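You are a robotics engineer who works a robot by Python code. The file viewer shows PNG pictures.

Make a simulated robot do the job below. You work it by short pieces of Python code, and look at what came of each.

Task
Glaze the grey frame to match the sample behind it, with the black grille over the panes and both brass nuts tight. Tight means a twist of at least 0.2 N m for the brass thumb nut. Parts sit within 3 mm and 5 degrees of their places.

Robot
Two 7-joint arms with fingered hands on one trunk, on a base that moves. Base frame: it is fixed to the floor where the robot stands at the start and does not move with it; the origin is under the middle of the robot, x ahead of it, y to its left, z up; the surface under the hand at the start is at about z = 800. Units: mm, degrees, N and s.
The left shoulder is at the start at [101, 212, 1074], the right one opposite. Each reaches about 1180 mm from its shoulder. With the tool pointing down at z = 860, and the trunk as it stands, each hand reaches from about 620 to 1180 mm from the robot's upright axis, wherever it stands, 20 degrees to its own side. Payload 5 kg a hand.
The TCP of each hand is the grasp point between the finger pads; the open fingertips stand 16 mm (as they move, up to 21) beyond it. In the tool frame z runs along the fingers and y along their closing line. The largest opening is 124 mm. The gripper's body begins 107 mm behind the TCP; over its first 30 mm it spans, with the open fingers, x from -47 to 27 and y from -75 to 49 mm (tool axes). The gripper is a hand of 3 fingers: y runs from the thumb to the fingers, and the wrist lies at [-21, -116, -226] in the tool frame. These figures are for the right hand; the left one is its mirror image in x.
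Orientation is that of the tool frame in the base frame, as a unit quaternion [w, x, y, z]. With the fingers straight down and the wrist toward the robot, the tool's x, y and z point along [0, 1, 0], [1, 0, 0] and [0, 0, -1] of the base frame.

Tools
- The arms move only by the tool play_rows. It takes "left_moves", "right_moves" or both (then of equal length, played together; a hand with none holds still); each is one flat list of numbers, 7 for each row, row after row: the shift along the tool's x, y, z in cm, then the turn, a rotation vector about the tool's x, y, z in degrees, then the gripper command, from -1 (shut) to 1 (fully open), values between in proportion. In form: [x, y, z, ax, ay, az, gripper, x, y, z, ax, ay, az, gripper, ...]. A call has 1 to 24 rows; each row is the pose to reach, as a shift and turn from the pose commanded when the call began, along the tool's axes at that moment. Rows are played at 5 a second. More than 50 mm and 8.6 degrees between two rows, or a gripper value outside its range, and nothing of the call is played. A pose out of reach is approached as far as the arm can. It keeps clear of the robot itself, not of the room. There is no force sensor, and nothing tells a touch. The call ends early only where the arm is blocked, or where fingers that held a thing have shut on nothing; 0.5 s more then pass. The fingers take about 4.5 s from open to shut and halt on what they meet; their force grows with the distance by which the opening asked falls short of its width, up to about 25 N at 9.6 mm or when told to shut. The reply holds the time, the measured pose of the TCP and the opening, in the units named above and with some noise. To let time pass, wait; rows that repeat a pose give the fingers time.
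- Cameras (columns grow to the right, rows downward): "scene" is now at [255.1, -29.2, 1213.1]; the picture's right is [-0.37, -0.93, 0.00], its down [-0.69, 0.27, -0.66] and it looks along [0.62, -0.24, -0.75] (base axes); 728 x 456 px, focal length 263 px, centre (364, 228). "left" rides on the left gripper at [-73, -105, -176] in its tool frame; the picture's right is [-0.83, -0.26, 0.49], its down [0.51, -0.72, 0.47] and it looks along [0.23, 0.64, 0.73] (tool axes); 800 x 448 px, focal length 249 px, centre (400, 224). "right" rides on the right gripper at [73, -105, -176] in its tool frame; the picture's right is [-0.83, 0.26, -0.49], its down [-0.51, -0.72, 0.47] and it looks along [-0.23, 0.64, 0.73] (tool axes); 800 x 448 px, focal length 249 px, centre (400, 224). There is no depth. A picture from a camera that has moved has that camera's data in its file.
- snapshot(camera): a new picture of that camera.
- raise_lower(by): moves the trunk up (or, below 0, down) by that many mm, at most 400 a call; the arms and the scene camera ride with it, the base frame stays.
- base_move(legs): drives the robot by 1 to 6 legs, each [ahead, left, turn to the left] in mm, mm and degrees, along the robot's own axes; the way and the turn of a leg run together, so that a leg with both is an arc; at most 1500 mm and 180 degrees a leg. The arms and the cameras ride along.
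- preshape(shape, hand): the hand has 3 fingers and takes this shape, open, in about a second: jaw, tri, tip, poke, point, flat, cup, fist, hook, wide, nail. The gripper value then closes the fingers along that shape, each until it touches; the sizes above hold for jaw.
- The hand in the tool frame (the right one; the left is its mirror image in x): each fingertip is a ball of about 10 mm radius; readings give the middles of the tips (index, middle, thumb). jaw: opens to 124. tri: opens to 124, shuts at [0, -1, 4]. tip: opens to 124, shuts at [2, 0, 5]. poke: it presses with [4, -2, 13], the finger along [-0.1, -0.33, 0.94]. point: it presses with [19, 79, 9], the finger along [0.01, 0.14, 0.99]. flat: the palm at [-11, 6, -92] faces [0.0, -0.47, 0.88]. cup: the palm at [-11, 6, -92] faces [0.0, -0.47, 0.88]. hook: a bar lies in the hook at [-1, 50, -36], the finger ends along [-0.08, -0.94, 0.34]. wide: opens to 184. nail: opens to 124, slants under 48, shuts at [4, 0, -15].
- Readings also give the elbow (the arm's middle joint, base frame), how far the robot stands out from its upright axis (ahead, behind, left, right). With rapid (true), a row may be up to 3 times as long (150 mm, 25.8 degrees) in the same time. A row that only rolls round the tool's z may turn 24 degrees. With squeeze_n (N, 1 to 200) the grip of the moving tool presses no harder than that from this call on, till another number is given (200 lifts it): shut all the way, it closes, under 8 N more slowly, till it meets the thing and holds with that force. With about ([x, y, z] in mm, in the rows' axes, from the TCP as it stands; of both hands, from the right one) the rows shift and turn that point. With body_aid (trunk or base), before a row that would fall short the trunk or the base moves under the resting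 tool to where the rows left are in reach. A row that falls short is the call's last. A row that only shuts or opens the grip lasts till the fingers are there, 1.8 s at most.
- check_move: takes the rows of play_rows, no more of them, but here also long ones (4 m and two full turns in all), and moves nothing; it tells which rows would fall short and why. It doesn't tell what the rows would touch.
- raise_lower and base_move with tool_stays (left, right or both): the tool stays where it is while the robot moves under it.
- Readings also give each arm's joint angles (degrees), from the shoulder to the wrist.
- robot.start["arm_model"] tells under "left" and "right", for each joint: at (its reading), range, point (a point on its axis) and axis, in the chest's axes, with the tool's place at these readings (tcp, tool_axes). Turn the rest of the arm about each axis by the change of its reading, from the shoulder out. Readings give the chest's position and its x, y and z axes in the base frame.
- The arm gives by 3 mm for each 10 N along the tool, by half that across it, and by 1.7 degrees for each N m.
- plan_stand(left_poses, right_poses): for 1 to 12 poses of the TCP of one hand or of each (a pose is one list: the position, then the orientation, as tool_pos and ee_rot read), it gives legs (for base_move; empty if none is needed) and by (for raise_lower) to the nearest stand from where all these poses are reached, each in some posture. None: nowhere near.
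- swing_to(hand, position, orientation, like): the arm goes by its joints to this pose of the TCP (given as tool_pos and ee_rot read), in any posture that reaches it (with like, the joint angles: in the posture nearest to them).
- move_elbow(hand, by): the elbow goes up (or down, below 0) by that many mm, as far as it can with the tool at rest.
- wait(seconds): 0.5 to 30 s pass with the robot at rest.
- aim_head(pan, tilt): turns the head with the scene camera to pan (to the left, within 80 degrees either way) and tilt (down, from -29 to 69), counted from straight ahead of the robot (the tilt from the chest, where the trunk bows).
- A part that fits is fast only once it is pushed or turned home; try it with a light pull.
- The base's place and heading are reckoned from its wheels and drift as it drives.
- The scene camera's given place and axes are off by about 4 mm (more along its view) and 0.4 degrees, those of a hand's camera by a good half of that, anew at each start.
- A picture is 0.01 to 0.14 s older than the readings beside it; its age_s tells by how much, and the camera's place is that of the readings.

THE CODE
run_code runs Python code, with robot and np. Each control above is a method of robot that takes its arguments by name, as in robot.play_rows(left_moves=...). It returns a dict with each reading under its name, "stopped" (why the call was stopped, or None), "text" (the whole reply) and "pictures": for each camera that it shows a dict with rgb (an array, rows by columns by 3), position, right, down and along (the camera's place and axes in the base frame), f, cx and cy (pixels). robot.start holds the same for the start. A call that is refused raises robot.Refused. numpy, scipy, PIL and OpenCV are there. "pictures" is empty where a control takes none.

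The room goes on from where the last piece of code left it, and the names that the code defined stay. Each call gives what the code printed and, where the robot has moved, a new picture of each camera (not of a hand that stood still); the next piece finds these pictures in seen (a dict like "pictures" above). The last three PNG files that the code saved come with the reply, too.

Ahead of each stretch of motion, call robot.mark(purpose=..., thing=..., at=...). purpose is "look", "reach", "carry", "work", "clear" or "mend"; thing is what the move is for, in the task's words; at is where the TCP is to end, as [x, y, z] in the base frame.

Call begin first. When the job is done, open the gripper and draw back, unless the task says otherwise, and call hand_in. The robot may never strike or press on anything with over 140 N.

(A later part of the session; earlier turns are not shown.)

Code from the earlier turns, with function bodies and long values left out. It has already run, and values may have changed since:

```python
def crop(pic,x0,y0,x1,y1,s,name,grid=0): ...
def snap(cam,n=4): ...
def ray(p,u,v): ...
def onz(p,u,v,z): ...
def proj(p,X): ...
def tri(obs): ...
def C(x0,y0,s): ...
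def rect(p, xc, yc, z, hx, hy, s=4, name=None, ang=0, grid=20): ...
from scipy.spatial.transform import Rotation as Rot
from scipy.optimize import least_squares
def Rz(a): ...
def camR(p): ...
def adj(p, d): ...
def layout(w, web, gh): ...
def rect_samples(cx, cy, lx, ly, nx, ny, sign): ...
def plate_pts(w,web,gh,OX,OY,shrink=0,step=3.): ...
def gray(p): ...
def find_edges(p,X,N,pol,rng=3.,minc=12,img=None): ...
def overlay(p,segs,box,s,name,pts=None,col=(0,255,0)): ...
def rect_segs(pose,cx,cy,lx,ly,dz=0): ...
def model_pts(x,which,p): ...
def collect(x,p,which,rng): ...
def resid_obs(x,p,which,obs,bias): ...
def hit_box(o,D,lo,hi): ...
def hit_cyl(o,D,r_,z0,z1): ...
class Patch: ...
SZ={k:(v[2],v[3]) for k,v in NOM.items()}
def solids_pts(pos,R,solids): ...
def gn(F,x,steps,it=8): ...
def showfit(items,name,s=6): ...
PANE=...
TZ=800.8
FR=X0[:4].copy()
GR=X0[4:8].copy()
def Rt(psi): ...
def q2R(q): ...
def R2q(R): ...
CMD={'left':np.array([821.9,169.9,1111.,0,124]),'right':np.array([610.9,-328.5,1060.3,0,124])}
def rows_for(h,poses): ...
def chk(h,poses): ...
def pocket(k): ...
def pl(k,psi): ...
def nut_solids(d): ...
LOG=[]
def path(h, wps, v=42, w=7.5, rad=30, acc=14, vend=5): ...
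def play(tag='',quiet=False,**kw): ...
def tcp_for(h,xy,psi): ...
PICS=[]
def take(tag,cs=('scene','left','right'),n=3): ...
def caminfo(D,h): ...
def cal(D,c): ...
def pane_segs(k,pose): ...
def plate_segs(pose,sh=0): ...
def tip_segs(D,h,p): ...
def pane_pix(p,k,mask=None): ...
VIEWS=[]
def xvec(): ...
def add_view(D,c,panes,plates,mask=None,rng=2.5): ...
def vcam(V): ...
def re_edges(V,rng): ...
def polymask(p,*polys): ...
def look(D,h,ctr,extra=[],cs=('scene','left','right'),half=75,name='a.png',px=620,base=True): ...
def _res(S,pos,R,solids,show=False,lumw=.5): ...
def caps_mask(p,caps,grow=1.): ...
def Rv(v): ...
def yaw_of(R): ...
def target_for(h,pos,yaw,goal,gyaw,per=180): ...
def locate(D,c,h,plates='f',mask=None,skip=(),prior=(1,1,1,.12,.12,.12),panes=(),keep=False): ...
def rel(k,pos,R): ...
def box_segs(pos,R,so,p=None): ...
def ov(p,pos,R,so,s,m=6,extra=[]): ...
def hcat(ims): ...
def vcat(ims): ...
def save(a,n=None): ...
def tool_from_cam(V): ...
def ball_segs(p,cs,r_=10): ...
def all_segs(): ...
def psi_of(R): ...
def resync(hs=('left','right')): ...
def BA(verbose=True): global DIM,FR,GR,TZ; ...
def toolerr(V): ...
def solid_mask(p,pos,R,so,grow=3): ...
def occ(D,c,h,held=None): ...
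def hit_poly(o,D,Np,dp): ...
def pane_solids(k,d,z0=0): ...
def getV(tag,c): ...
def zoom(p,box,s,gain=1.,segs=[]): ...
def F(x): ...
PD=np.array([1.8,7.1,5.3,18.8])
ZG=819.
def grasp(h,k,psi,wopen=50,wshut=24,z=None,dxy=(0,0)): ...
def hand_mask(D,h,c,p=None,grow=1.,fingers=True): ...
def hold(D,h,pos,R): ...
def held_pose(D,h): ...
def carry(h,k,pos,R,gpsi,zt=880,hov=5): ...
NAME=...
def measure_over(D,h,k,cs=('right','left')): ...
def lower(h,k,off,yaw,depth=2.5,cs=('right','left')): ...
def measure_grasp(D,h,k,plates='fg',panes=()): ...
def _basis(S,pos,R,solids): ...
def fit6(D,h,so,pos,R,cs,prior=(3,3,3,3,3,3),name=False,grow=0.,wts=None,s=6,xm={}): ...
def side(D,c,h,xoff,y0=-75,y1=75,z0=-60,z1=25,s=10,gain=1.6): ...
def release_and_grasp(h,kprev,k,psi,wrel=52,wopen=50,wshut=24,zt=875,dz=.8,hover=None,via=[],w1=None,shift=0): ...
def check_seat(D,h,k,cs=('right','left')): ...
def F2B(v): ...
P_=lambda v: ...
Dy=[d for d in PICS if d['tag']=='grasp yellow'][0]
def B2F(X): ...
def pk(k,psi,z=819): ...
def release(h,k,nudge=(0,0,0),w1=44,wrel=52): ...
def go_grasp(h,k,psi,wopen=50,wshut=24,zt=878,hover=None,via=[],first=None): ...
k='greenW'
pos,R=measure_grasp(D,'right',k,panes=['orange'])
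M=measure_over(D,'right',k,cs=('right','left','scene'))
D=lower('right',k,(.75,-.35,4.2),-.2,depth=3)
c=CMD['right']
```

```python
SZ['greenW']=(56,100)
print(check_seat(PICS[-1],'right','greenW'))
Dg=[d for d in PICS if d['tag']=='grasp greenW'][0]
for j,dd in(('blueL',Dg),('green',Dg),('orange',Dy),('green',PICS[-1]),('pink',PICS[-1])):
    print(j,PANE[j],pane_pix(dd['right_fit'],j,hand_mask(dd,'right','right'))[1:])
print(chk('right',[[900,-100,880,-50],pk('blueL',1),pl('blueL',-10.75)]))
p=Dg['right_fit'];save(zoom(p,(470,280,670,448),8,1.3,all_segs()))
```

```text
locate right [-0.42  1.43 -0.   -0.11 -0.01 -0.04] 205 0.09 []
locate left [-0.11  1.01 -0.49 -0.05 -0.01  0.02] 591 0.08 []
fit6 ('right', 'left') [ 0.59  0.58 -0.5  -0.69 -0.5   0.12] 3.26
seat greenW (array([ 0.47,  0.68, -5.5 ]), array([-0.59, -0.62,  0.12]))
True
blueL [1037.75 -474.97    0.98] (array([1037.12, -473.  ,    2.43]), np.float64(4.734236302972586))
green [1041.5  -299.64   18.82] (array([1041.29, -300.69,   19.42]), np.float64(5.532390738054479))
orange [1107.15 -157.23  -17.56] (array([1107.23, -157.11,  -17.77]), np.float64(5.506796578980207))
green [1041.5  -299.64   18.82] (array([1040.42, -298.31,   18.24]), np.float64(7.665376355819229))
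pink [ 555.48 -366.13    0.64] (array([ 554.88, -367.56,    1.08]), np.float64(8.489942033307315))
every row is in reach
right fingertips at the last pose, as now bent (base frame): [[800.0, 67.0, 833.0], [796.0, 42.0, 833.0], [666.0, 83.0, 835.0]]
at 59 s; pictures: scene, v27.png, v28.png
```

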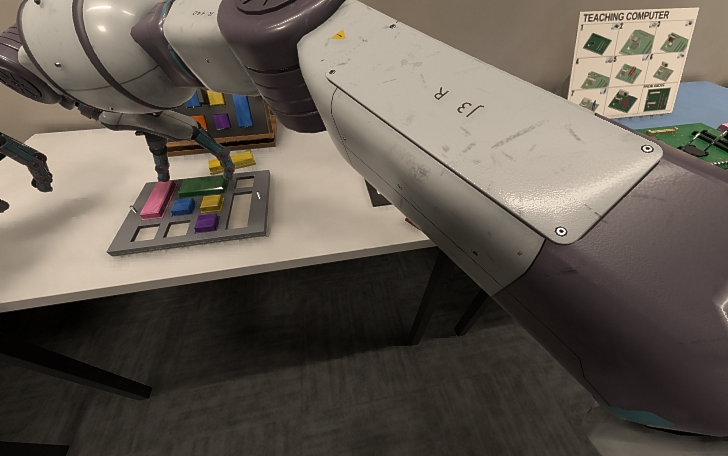

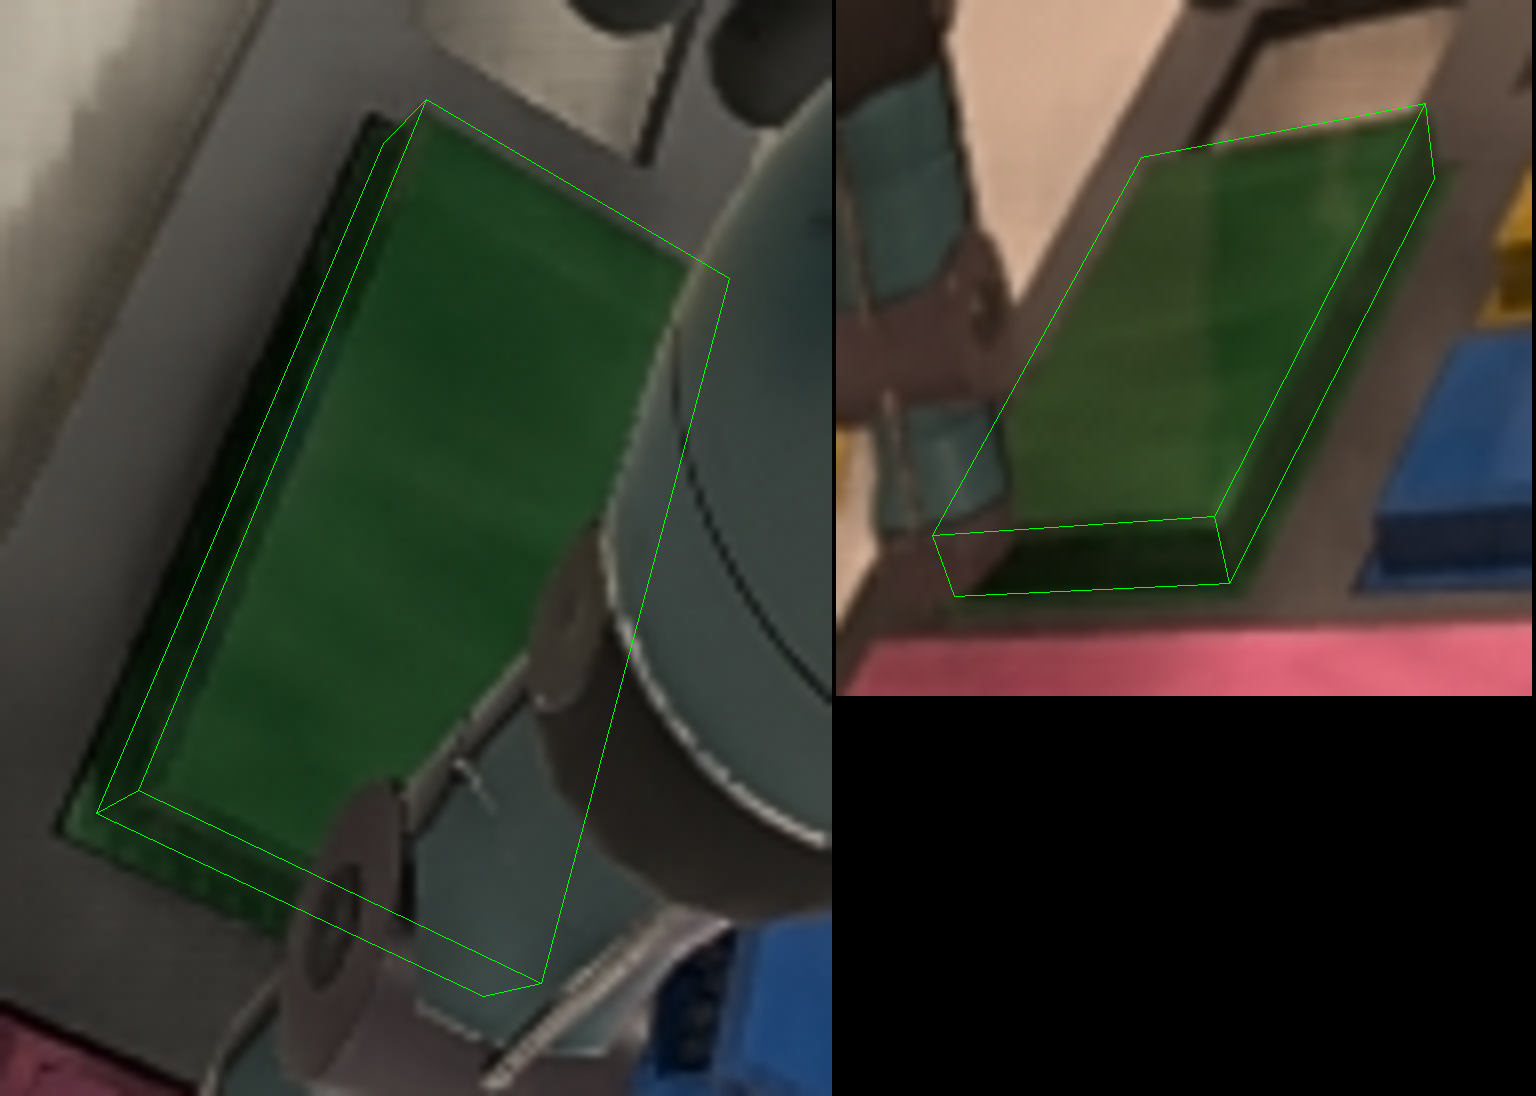

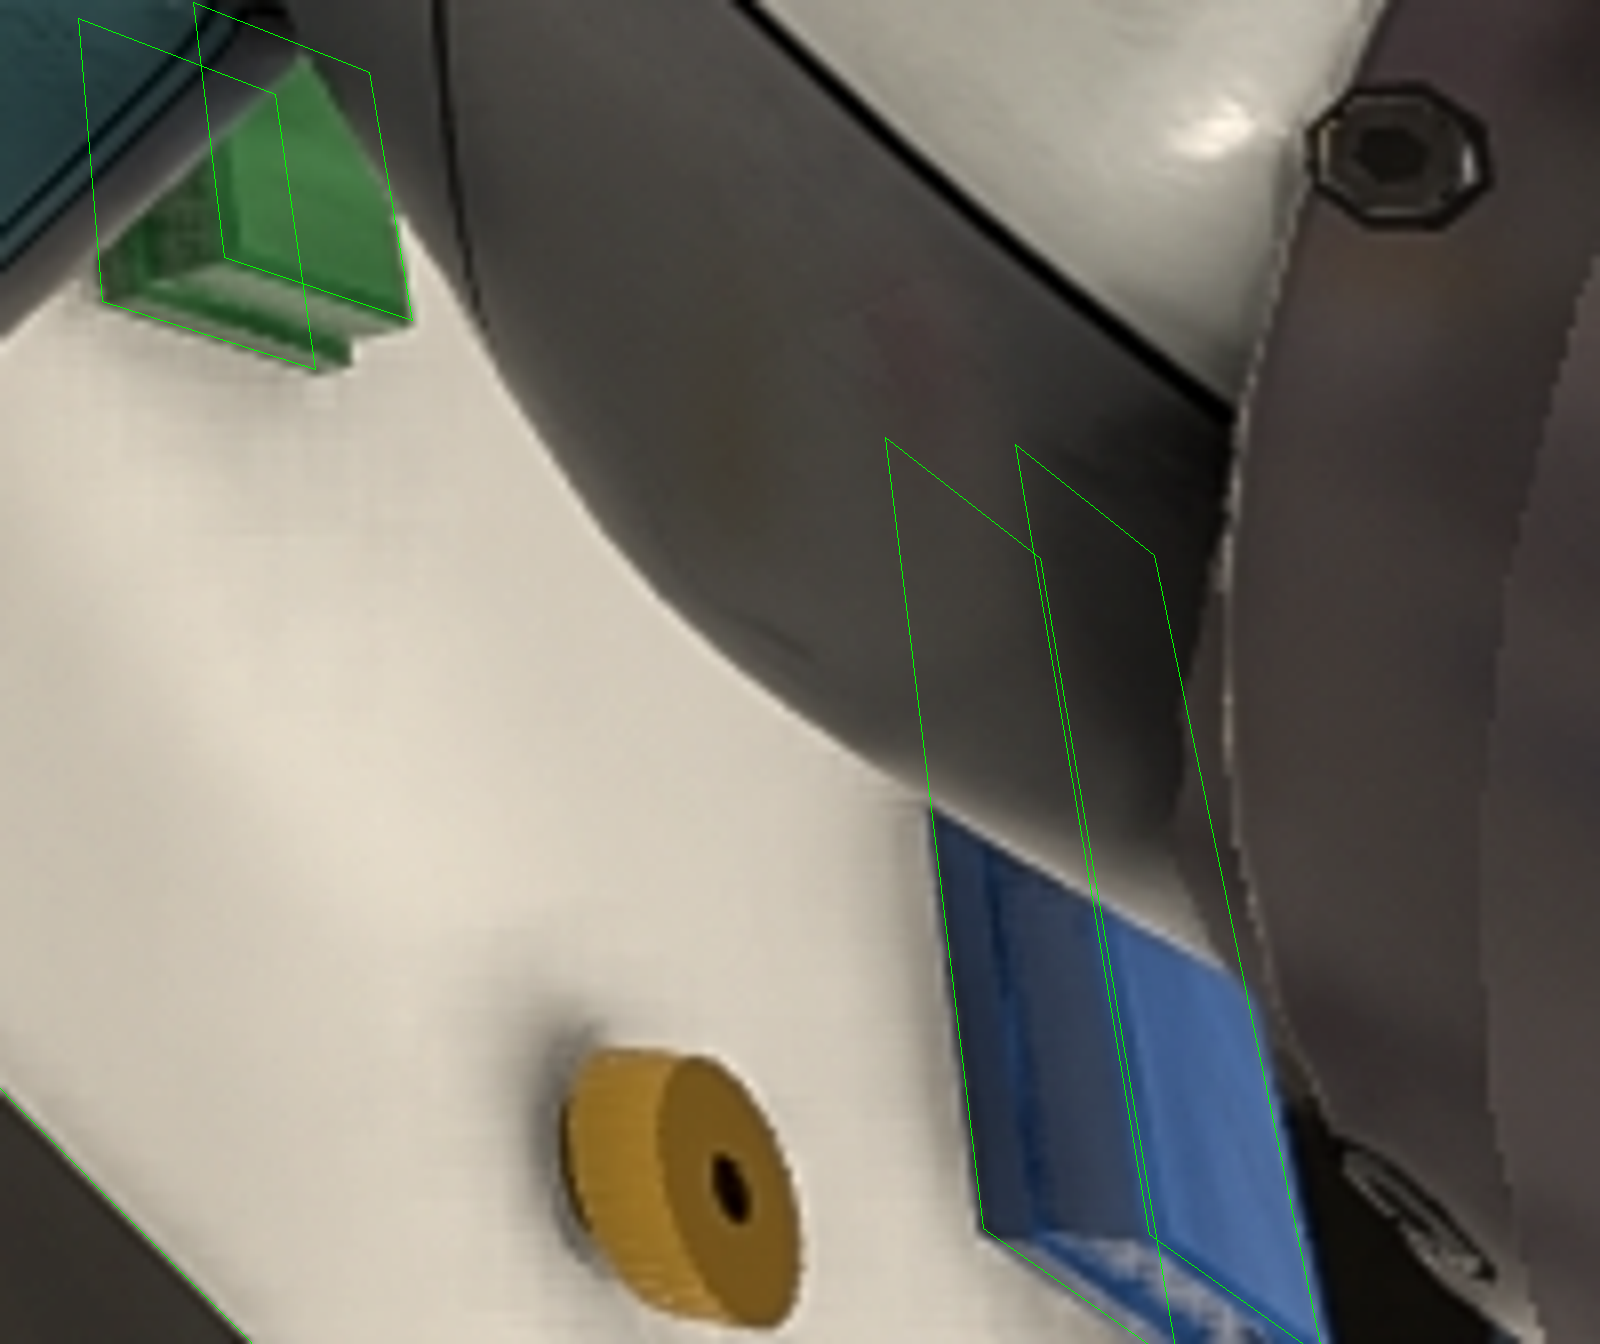

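```python
k='blueL';PANE[k]=np.array([1037.3,-474.4,1.1])
D=go_grasp('right',k,PANE[k][2],wopen=124,wshut=96)
pos,R=measure_grasp(D,'right',k,plates='g',panes=['green'])
```

```text
right hand would fall short: row 19, 20, 21, 22 (row 19: joint 7 at its end (1 is at the shoulder); short by 8.0 mm and 0.0 degrees; another posture of the arm reaches the last pose; with body_aid the robot looks for a place from which the rows are in reach)
right fingertips at the last pose, as now bent (base frame): [[1103.0, -460.0, 815.0], [1104.0, -485.0, 815.0], [969.0, -472.0, 818.0]]
Traceback (most recent call last):
  File "code46", line 3, in <module>
    D=go_grasp('right',k,PANE[k][2],wopen=124,wshut=96)
  File "code41", line 16, in go_grasp
    if 'every row' not in t: print(t);raise RuntimeError
                                      ^^^^^^^^^^^^^^^^^^
RuntimeError
at 59 s; pictures: scene
```

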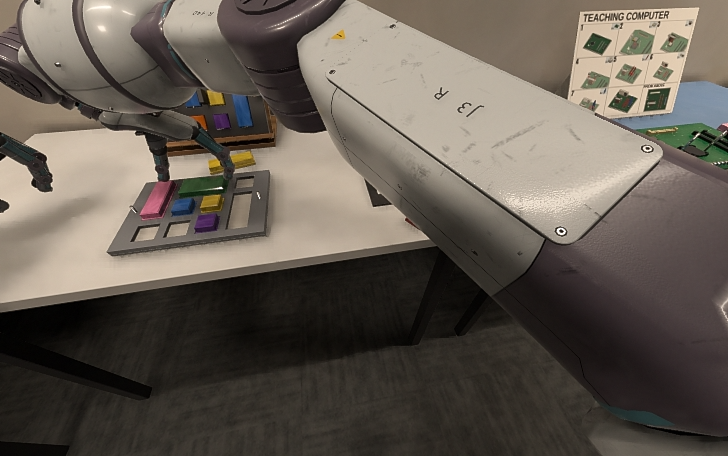

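```python
AM=robot.start['arm_model']
def fk(h,q,rep=None):
    rep=rep or LOG[-1]['rep'];m=AM[h];R=np.eye(3);t=np.zeros(3);P=[]
    for i in range(7):
        a=np.array(m['axis'][i]);p=np.array(m['point'][i]);P.append(R@p+t);Ri=Rv(a/np.linalg.norm(a)*(q[i]-m['at'][i]))
        t=R@(p-Ri@p)+t;R=R@Ri
    Cx=np.array(rep['chest axes']).T;c0=np.array(rep['chest position'])
    return c0+Cx@(R@m['tcp']+t),Cx@R@np.array(m['tool_axes']).T,[c0+Cx@p for p in P]
rep=LOG[-1]['rep'];print(fk('right',rep['right_joint angles'])[0],rep['right_tool_pos'],fk('right',rep['right_joint angles'])[2][3],rep['right_elbow'])
def ik(h,pose,q0,ez,R=None):
    R=Rt(pose[3]) if R is None else R
    def F(q):
        t,R_,P=fk(h,q);return np.r_[t-pose[:3],np.degrees(Rot.from_matrix(R_@R.T).as_rotvec())*3,(P[3][2]-ez)*.1]
    so=least_squares(F,q0);return so.x,np.abs(so.fun[:6]).max(),fk(h,so.x)[2][3]
q0=[123.1, 36.2, -87.4, 75.7, -114.6, 58.8, -142.6]
np.set_printoptions(precision=1)
for nm,pose in(('blueL',pk('blueL',1.1)),('blueL up',pk('blueL',1.1,878)),('green',pk('green',18.8)),('green-71',pk('green',-71.2)),('orange',pk('orange',-17.6)),('pink',pk('pink',.6))):
    for ez in(900,1000,1060,1130,1200): print(nm,ez,*ik('right',np.array(pose),q0,ez))
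np.set_printoptions(precision=2)
```

```text
[837.24 139.64 858.18] [838.5, 139.4, 859.2] [ 558.72  -83.18 1134.29] [561.1, -82.9, 1138.3]
blueL 900 [ 100.3   17.1    8.3   48.3 -167.8   78.1 -198.8] 0.0828204535539267 [ 524.3 -357.7  904. ]
blueL 1000 [ 113.    39.8  -61.1   48.2 -113.5   60.5 -176.3] 4.547473508864641e-13 [ 481.  -494.2 1000. ]
blueL 1060 [ 124.4   42.1  -89.6   48.2  -94.4   51.2 -173.6] 1.5973000699887052e-10 [ 479.2 -505.9 1060. ]
blueL 1130 [ 137.7   39.1 -123.2   48.2  -68.2   40.  -176. ] 6.821210263296962e-13 [ 487.1 -490.4 1130. ]
blueL 1200 [ 148.2   27.1 -164.4   48.2  -15.7   29.1 -197.1] 2.2282620193436742e-11 [ 513.5 -421.3 1200. ]
blueL up 900 [ 104.1   17.6    7.2   48.7 -168.    81.9 -197.9] 0.6842205233664086 [ 533.7 -361.   932.7]
blueL up 1000 [ 112.4   37.1  -47.4   48.2 -122.8   69.  -179. ] 6.821210263296962e-13 [ 491.3 -479.8 1000. ]
blueL up 1060 [ 123.3   41.6  -76.8   48.2 -102.5   59.5 -174.6] 4.547473508864641e-13 [ 481.  -503.6 1060. ]
blueL up 1130 [ 136.8   41.  -109.9   48.2  -78.9   48.5 -174.4] 1.1368683772161603e-13 [ 479.6 -500.5 1130. ]
blueL up 1200 [ 148.6   33.8 -145.1   48.2  -44.8   37.2 -183.3] 6.821210263296962e-13 [ 490.7 -461.2 1200. ]
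green 900 [  99.8   20.6  -20.9   54.9 -140.8   77.1 -193.6] 9.094947017729282e-13 [ 519.  -367.9  900. ]
green 1000 [ 114.4   34.2  -66.6   54.9 -107.    60.2 -181.5] 5.115907697472721e-13 [ 508.2 -453.3 1000. ]
green 1060 [ 124.6   35.9  -90.    54.9  -90.8   51.  -179.8] 2.2737367544323206e-13 [ 508.6 -463.5 1060. ]
green 1130 [ 136.6   33.5 -117.5   54.9  -68.7   40.3 -182.5] 2.2737367544323206e-13 [ 513.5 -449.5 1130. ]
green 1200 [ 147.1   25.  -148.2   54.9  -31.1   29.9 -197.6] 3.410605131648481e-13 [ 525.  -396.9 1200. ]
green-71 900 [ 104.8   -1.    -0.4   41.5 -215.1   95.2 -115.6] 0.7146001445362475 [ 557.6 -203.6  929.8]
green-71 1000 [ 115.4   16.2  -60.9   40.7 -154.2   96.9  -93.9] 6.821210263296962e-13 [ 562.9 -315.1 1000. ]
green-71 1060 [ 124.9   18.5  -90.5   40.7 -127.2   90.5  -86. ] 5.115907697472721e-13 [ 565.2 -329.7 1060. ]
green-71 1130 [ 136.    15.  -125.7   40.7  -96.    79.2  -81.6] 7.503331289626658e-11 [ 567.2 -307.8 1130. ]
green-71 1200 [ 144.4   -1.  -179.7   41.1  -40.9   60.9  -89. ] 0.2811622048804879 [ 566.9 -203.5 1186.4]
orange 900 [ 106.1   -4.4   -1.6   38.6 -193.8   73.2 -157.9] 1.1314057258636083 [ 559.5 -174.5  940.8]
orange 1000 [ 115.4   10.7  -58.3   37.4 -144.3   69.5 -138.3] 7.958078640513122e-13 [ 570.6 -270.8 1000. ]
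orange 1060 [ 125.    13.3  -90.7   37.4 -117.3   61.5 -130.8] 6.821210263296962e-13 [ 574.  -287.1 1060. ]
orange 1130 [ 136.1    9.3 -129.4   37.4  -82.6   49.2 -128.2] 4.2882675188593566e-10 [ 574.3 -262.1 1130. ]
orange 1200 [ 143.1   -4.5 -178.7   38.1  -23.1   35.4 -142.7] 0.533121062617461 [ 568.1 -173.8 1174.6]
pink 900 [ 212.3  111.9 -169.9  140.2 -125.9   82.6 -138. ] 1.4432544048759155e-10 [ 122.1 -658.1  900. ]
pink 1000 [ 202.3   99.2 -166.3  140.2 -124.1   71.3 -129.9] 3.410605131648481e-13 [ 117.1 -685.5 1000. ]
pink 1060 [ 163.2   92.4 -130.8  140.2 -123.8   64.6 -125.1] 1.7053025658242404e-13 [ 119.7 -691.1 1060. ]
pink 1130 [  44.4   97.3  -16.3  140.2 -124.3   56.9 -119.1] 6.480149750132114e-11 [ 127.6 -687.7 1130. ]
pink 1200 [  34.1  106.2  -10.4  140.2 -126.    49.  -112.1] 4.547473508864641e-13 [ 141.3 -673.3 1200. ]
at 59 s; pictures: none, as the robot has not moved
```

```python
np.set_printoptions(precision=0)
A=np.array([850,-230,900,-45]);B=np.array(pk('blueL',1.1,890))
qa=ik('right',A,q0,1060)[0];qb=ik('right',B,[123,41,-77,48,77,-59,5],1040)[0];print(qa,qb)
for t in np.linspace(0,1,11):
    p,R,P=fk('right',qa+(qb-qa)*t);d=(B-A)[:3];d=d/np.linalg.norm(d);v=p-A[:3]
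    print(p,'dev',round(np.linalg.norm(v-d*(v@d))),'fing',p+R@[0,90,5],'cam',p+R@[73,-105,-176],'wrist',P[5])
qn=[123,41,-77,48,77,-59,5]
for nm,xy in(('studR',F2B([0,-127,25])),('studL',F2B([0,127,25]))):
    q=qn
    for psi in(-90,-60,-30,0,30,60,90,120,150,180):
        q,e,el=ik('right',np.r_[xy,psi],q,1060);p,R,P=fk('right',q);cam=p+R@[73,-105,-176];a=(P[5]-P[3])/np.linalg.norm(P[5]-P[3]);v=cam-P[5]
        print(nm,psi,q,round(e,1),el,'cam along/off forearm',round(v@a),round(np.linalg.norm(v-a*(v@a))))
q=[100.5, 37.4, -43.8, 75.5, 97.0, -98.7, -66.5];p,R,P=fk('left',q);cam=p+R@[-73,-105,-176];a=(P[5]-P[3])/np.linalg.norm(P[5]-P[3]);v=cam-P[5];print('left covered',round(v@a),round(np.linalg.norm(v-a*(v@a))))
np.set_printoptions(precision=2)
```

```text
[ 123.   42.  -79.   98. -129.  104.  -86.] [119.  40. -64.  48.  69. -64.   4.]
[ 850. -230.  900.] dev 0 fing [ 914. -294.  895.] cam [ 827. -104. 1076.] wrist [ 753. -163. 1125.]
[ 863. -144.  894.] dev 64 fing [ 923. -199.  856.] cam [ 856. -115. 1110.] wrist [ 782. -188. 1131.]
[883. -68. 943.] dev 131 fing [ 931. -103.  875.] cam [ 892. -150. 1144.] wrist [ 808. -216. 1136.]
[ 925.  -35. 1032.] dev 220 fing [958. -37. 949.] cam [ 930. -208. 1163.] wrist [ 833. -246. 1140.]
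[ 989.  -63. 1129.] dev 311 fing [1012.  -28. 1049.] cam [ 960. -277. 1157.] wrist [ 854. -278. 1142.]
[1063. -151. 1194.] dev 367 fing [1083.  -85. 1137.] cam [ 975. -338. 1126.] wrist [ 873. -312. 1142.]
[1125. -275. 1202.] dev 362 fing [1155. -193. 1178.] cam [ 974. -379. 1085.] wrist [ 889. -347. 1141.]
[1155. -395. 1147.] dev 293 fing [1204. -319. 1156.] cam [ 961. -395. 1049.] wrist [ 902. -383. 1137.]
[1147. -475. 1053.] dev 185 fing [1216. -424. 1078.] cam [ 946. -394. 1034.] wrist [ 911. -420. 1132.]
[1103. -499.  955.] dev 75 fing [1188. -477.  974.] cam [ 935. -392. 1042.] wrist [ 918. -457. 1125.]
[1037. -471.  890.] dev 0 fing [1127. -469.  885.] cam [ 931. -400. 1066.] wrist [ 922. -494. 1115.]
studR -90 [ 125.   12.  -88.   85.   76. -126.  160.] 0.0 [ 576. -273. 1060.] cam along/off forearm 23 105
studR -60 [ 125.   17.  -89.   97.   62. -119.  133.] 0.0 [ 569. -314. 1060.] cam along/off forearm 57 90
studR -30 [ 125.   23.  -89.  106.   53. -104.  108.] 0.0 [ 553. -369. 1060.] cam along/off forearm 86 64
studR 0 [125.  31. -89. 111.  52. -85.  82.] 0.0 [ 530. -425. 1060.] cam along/off forearm 93 52
studR 30 [124.  36. -88. 110.  61. -65.  50.] 0.0 [ 508. -465. 1060.] cam along/off forearm 67 83
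studR 60 [124.  37. -88. 103.  84. -54.   7.] 0.0 [ 502. -474. 1060.] cam along/off forearm 12 106
studR 90 [124.  34. -88.  93. 109. -60. -37.] 0.0 [ 517. -450. 1060.] cam along/off forearm -47 96
studR 120 [125.  27. -88.  81. 122. -77. -70.] 0.0 [ 542. -400. 1060.] cam along/off forearm -86 63
studR 150 [125.  19. -88.  71. 124. -96. -96.] 0.0 [ 563. -338. 1060.] cam along/off forearm -95 49
studR 180 [ 125.   13.  -88.   66.  119. -112. -121.] 0.0 [ 575. -283. 1060.] cam along/off forearm -78 73
studL -90 [ 124.  -28.  -84.   29.   60. -121.  140.] 0.0 [ 507.   43. 1060.] cam along/off forearm 49 95
studL -60 [ 125.  -17.  -88.   55.   57. -114.  124.] 0.0 [ 549.  -42. 1060.] cam along/off forearm 69 82
studL -30 [ 125.   -8.  -88.   71.   52. -102.  105.] 0.0 [ 569. -112. 1060.] cam along/off forearm 88 61
studL 0 [125.   0. -89.  81.  51. -85.  82.] 0.0 [ 579. -176. 1060.] cam along/off forearm 93 52
studL 30 [125.   6. -89.  83.  59. -67.  53.] 0.0 [ 580. -224. 1060.] cam along/off forearm 71 80
studL 60 [125.   8. -88.  78.  80. -55.  12.] 0.0 [ 579. -239. 1060.] cam along/off forearm 19 105
studL 90 [125.   4. -88.  66. 107. -59. -34.] 0.0 [ 580. -211. 1060.] cam along/off forearm -44 98
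studL 120 [125.  -5. -87.  47. 121. -78. -72.] 0.0 [ 574. -136. 1060.] cam along/off forearm -88 61
studL 150 [ 120.  -29.   -2.   11.   33. -112. -113.] 1.9 [ 521.   19. 1065.] cam along/off forearm -86 64
studL 180 [ 122.  -29.  -32.    9.   53. -118. -139.] 15.9 [ 509.   40. 1074.] cam along/off forearm -55 92
left covered -102 32
at 59 s; pictures: none, as the robot has not moved
```

```python
np.set_printoptions(precision=1)
for psi,v in((1.1,[0,0,0]),(1.1,[0,3,0]),(1.1,[0,-3,0]),(1.1,[1,0,0]),(1.1,[-1,0,0]),(-.5,[0,0,0])):
    print(psi,v,*ik('right',np.array(pk('blueL',psi)),q0,1075,Rt(psi)@Rv(v)))
np.set_printoptions(precision=2)
c=CMD['right']
for psi in(1.1,0,-1,-2,-3):
    xy=tcp_for('right',PANE['blueL'],psi);e=np.r_[xy,878,psi-3,124];a=c+(e-c)*.04;a[2]=878
    ps=path('right',[a,e,[*xy,ZG,psi,124]],rad=26);print(psi,len(ps),chk('right',ps[-24:])[:130])
```

```text
1.1 [0, 0, 0] [ 127.4   42.   -96.7   48.2  -89.4   48.8 -173.4] 4.547473508864641e-13 [ 480.  -505.3 1075. ]
1.1 [0, 3, 0] [ 127.4   41.9  -97.3   46.6  -84.5   48.3 -175.8] 6.821210263296962e-13 [ 480.2 -505.  1075. ]
1.1 [0, -3, 0] [ 127.3   41.9  -96.3   49.7  -94.1   49.4 -171.2] 4.858975444221869e-10 [ 480.1 -505.1 1075. ]
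1.1 [1, 0, 0] [ 127.3   41.2  -96.5   46.8  -88.8   50.  -174.4] 6.821210263296962e-13 [ 483.7 -500.4 1075. ]
1.1 [-1, 0, 0] [ 127.4   42.7  -97.    49.5  -90.    47.6 -172.5] 2.2737367544323206e-13 [ 476.3 -509.9 1075. ]
-0.5 [0, 0, 0] [ 127.4   42.   -96.6   48.8  -91.1   49.  -170.7] 2.2737367544323206e-13 [ 479.6 -505.8 1075. ]
1.1 21 right hand would fall short: row 21 (row 21: joint 7 at its end (1 is at the shoulder); short by 5.0 mm and 0.0 degrees; another p
0 21 every row is in reach
right fingertips at the last pose, as now bent (base frame): [[1104.0, -462.0, 815.0], [1104.0, -487.0, 815.
-1 21 every row is in reach
right fingertips at the last pose, as now bent (base frame): [[1104.0, -463.0, 815.0], [1103.0, -488.0, 815.
-2 21 every row is in reach
right fingertips at the last pose, as now bent (base frame): [[1104.0, -464.0, 815.0], [1103.0, -489.0, 815.
-3 21 every row is in reach
right fingertips at the last pose, as now bent (base frame): [[1104.0, -465.0, 815.0], [1103.0, -490.0, 815.
at 59 s; pictures: scene
```

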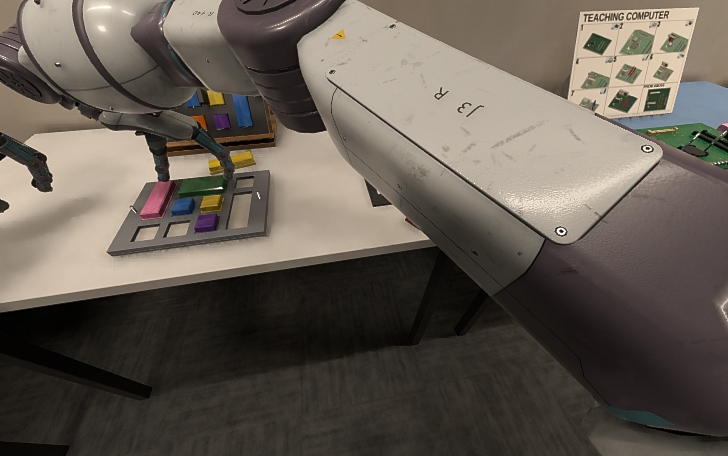

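```python
psi=-.7;xy=tcp_for('right',PANE[k],psi)+[0,.8];e=np.r_[xy,878,psi-3,124];a=c+(e-c)*.04;a[2]=878;a[4]=124
ps=path('right',[a,e,[*xy,ZG,psi,124]],rad=26)+[[*xy,ZG,psi,96]]
robot.mark(purpose='reach',thing=NAME[k],at=[float(xy[0]),float(xy[1]),ZG])
play('grasp '+k,right=ps,squeeze_n=14);D=take('grasp '+k)
pos,R=measure_grasp(D,'right',k,plates='g',panes=['green','orange'])
```

```text
24 grasp blueL right t 64.2 cmd [1037.34 -470.1   819.     -0.7    96.  ] err [ 0.86 -0.3   1.6 ] [-0.08  0.24 -0.11] w 104.0 [[9.5, 61.4, 4.7], [-16.0, 62.1, 5.3], [-0.2, -61.3, 3.6]] [130.4, 41.6, -103.5, 49.1, -86.8, 47.0, -170.0]
locate right [ 1.13  0.68 -0.13  0.1  -0.07 -0.18] 0  [ 0.06 -0.01 -0.05  0.02]
toolerr [ 0.1  -1.91  2.26 -0.23  0.1   0.17]
fit6 ['right'] [ 2.31 -2.19 -0.01  0.93 -0.9   0.34] 2.93
locate left [-0.16  0.96 -0.25 -0.03  0.01  0.02] 661 0.08 []
at 64 s; pictures: scene, right, v29.png
```

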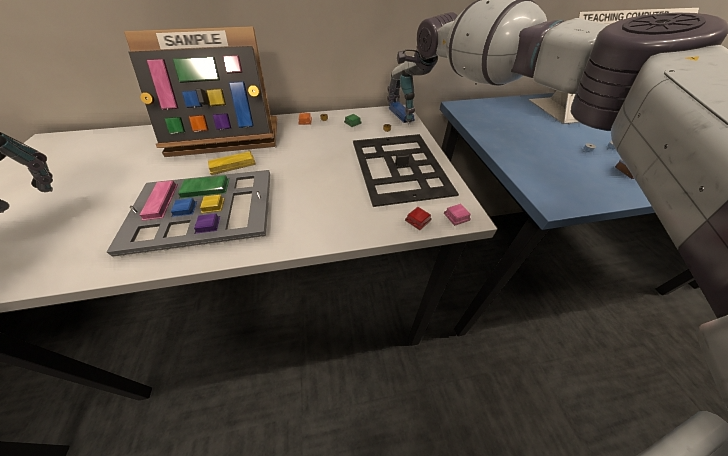

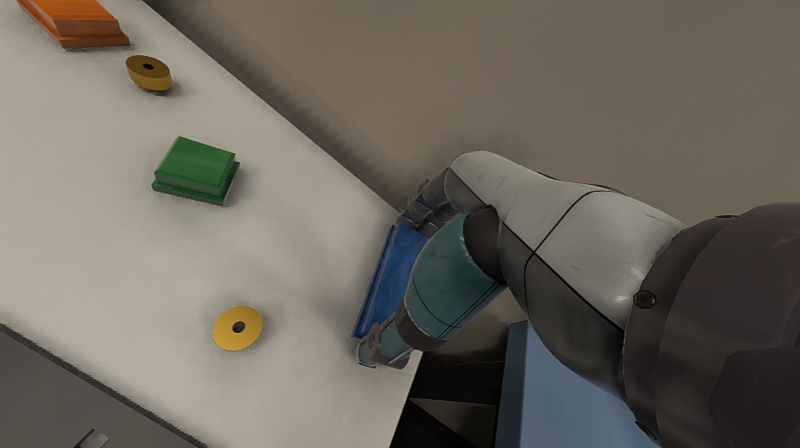

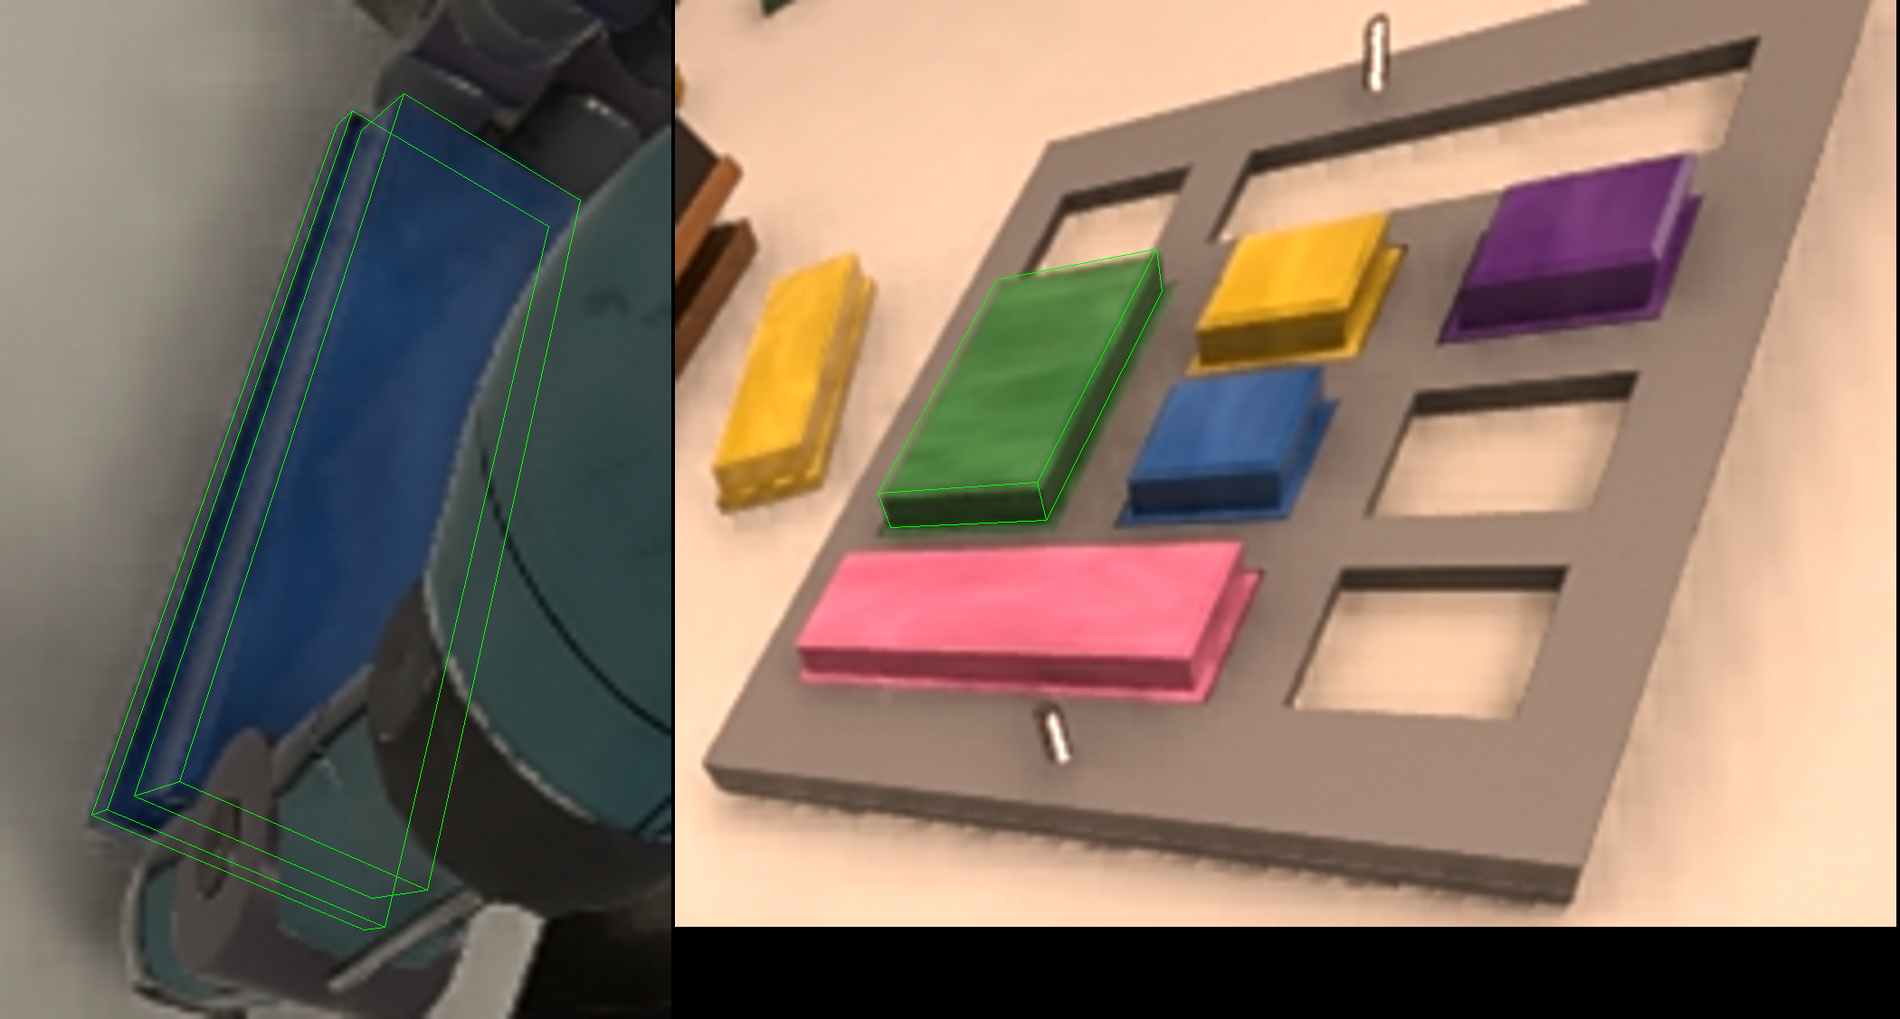

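```python
VIEWS.pop()
p=cal(D,'right');save(zoom(p,(0,0,450,448),3,1.2,all_segs()))
print(occ(D,'right','right')[340:440:20,10:200:30])
```

```text
[[False False False False False False False]
 [False False False False False False False]
 [False False False False False False False]
 [False False False False False False False]
 [False False False False False False False]]
at 64 s; pictures: v30.png
```

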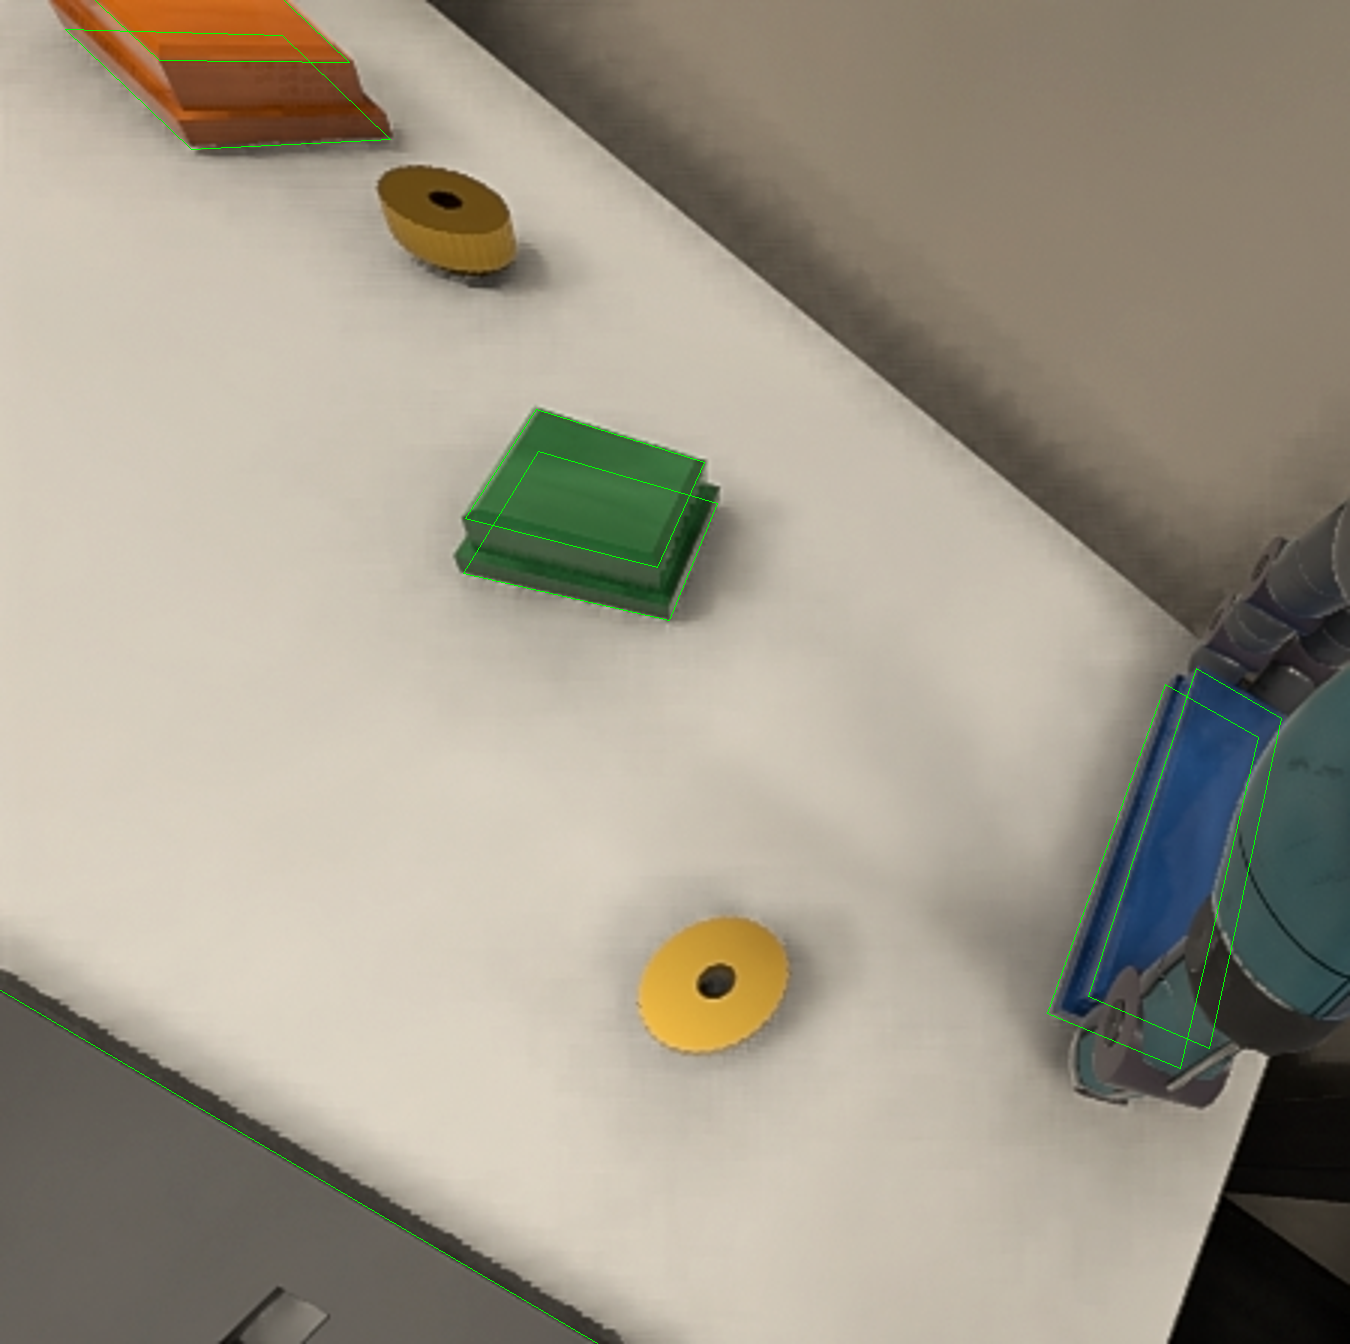

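```python
D['right_fit']=cal(D,'right');D['right_V']['d']=np.zeros(6);print(toolerr(D['right_V']))
so=pane_solids(k,PD);pos,R=fit6(D,'right',so,np.r_[PANE[k][:2],TZ],Rz(1.1),['right'],prior=(3,3,1.5,1,1,3));hold(D,'right',pos,R)
save(ov(D['right_fit'],pos,R,so,7,m=10))
g=GR[:3]+Rz(GR[3])@[0,-127,0];print(Rz(GR[3]).T@(p['position']-GR[:3]))
save(hcat([np.array(rect(pp,g[0],g[1],GR[2],25,25,12,ang=GR[3],grid=5)) for pp in(p,PICS[0]['left_fit'],PICS[0]['right_fit'])]))
Dy=[d for d in PICS if d['tag']=='grasp yellow'][0]
save(hcat([np.array(rect(pp,GR[0],GR[1],GR[2],115,150,3,ang=GR[3],grid=20)) for pp in(Dy['right_fit'],PICS[0]['right_fit'])]))
```

```text
[ 0.1  -0.93  1.86 -0.18  0.1  -0.05]
fit6 ['right'] [ 2.12 -1.13 -0.17  0.94 -0.88  0.12] 3.07
[ -30.88 -169.48  195.96]
at 64 s; pictures: v31.png, v32.png, v33.png
```

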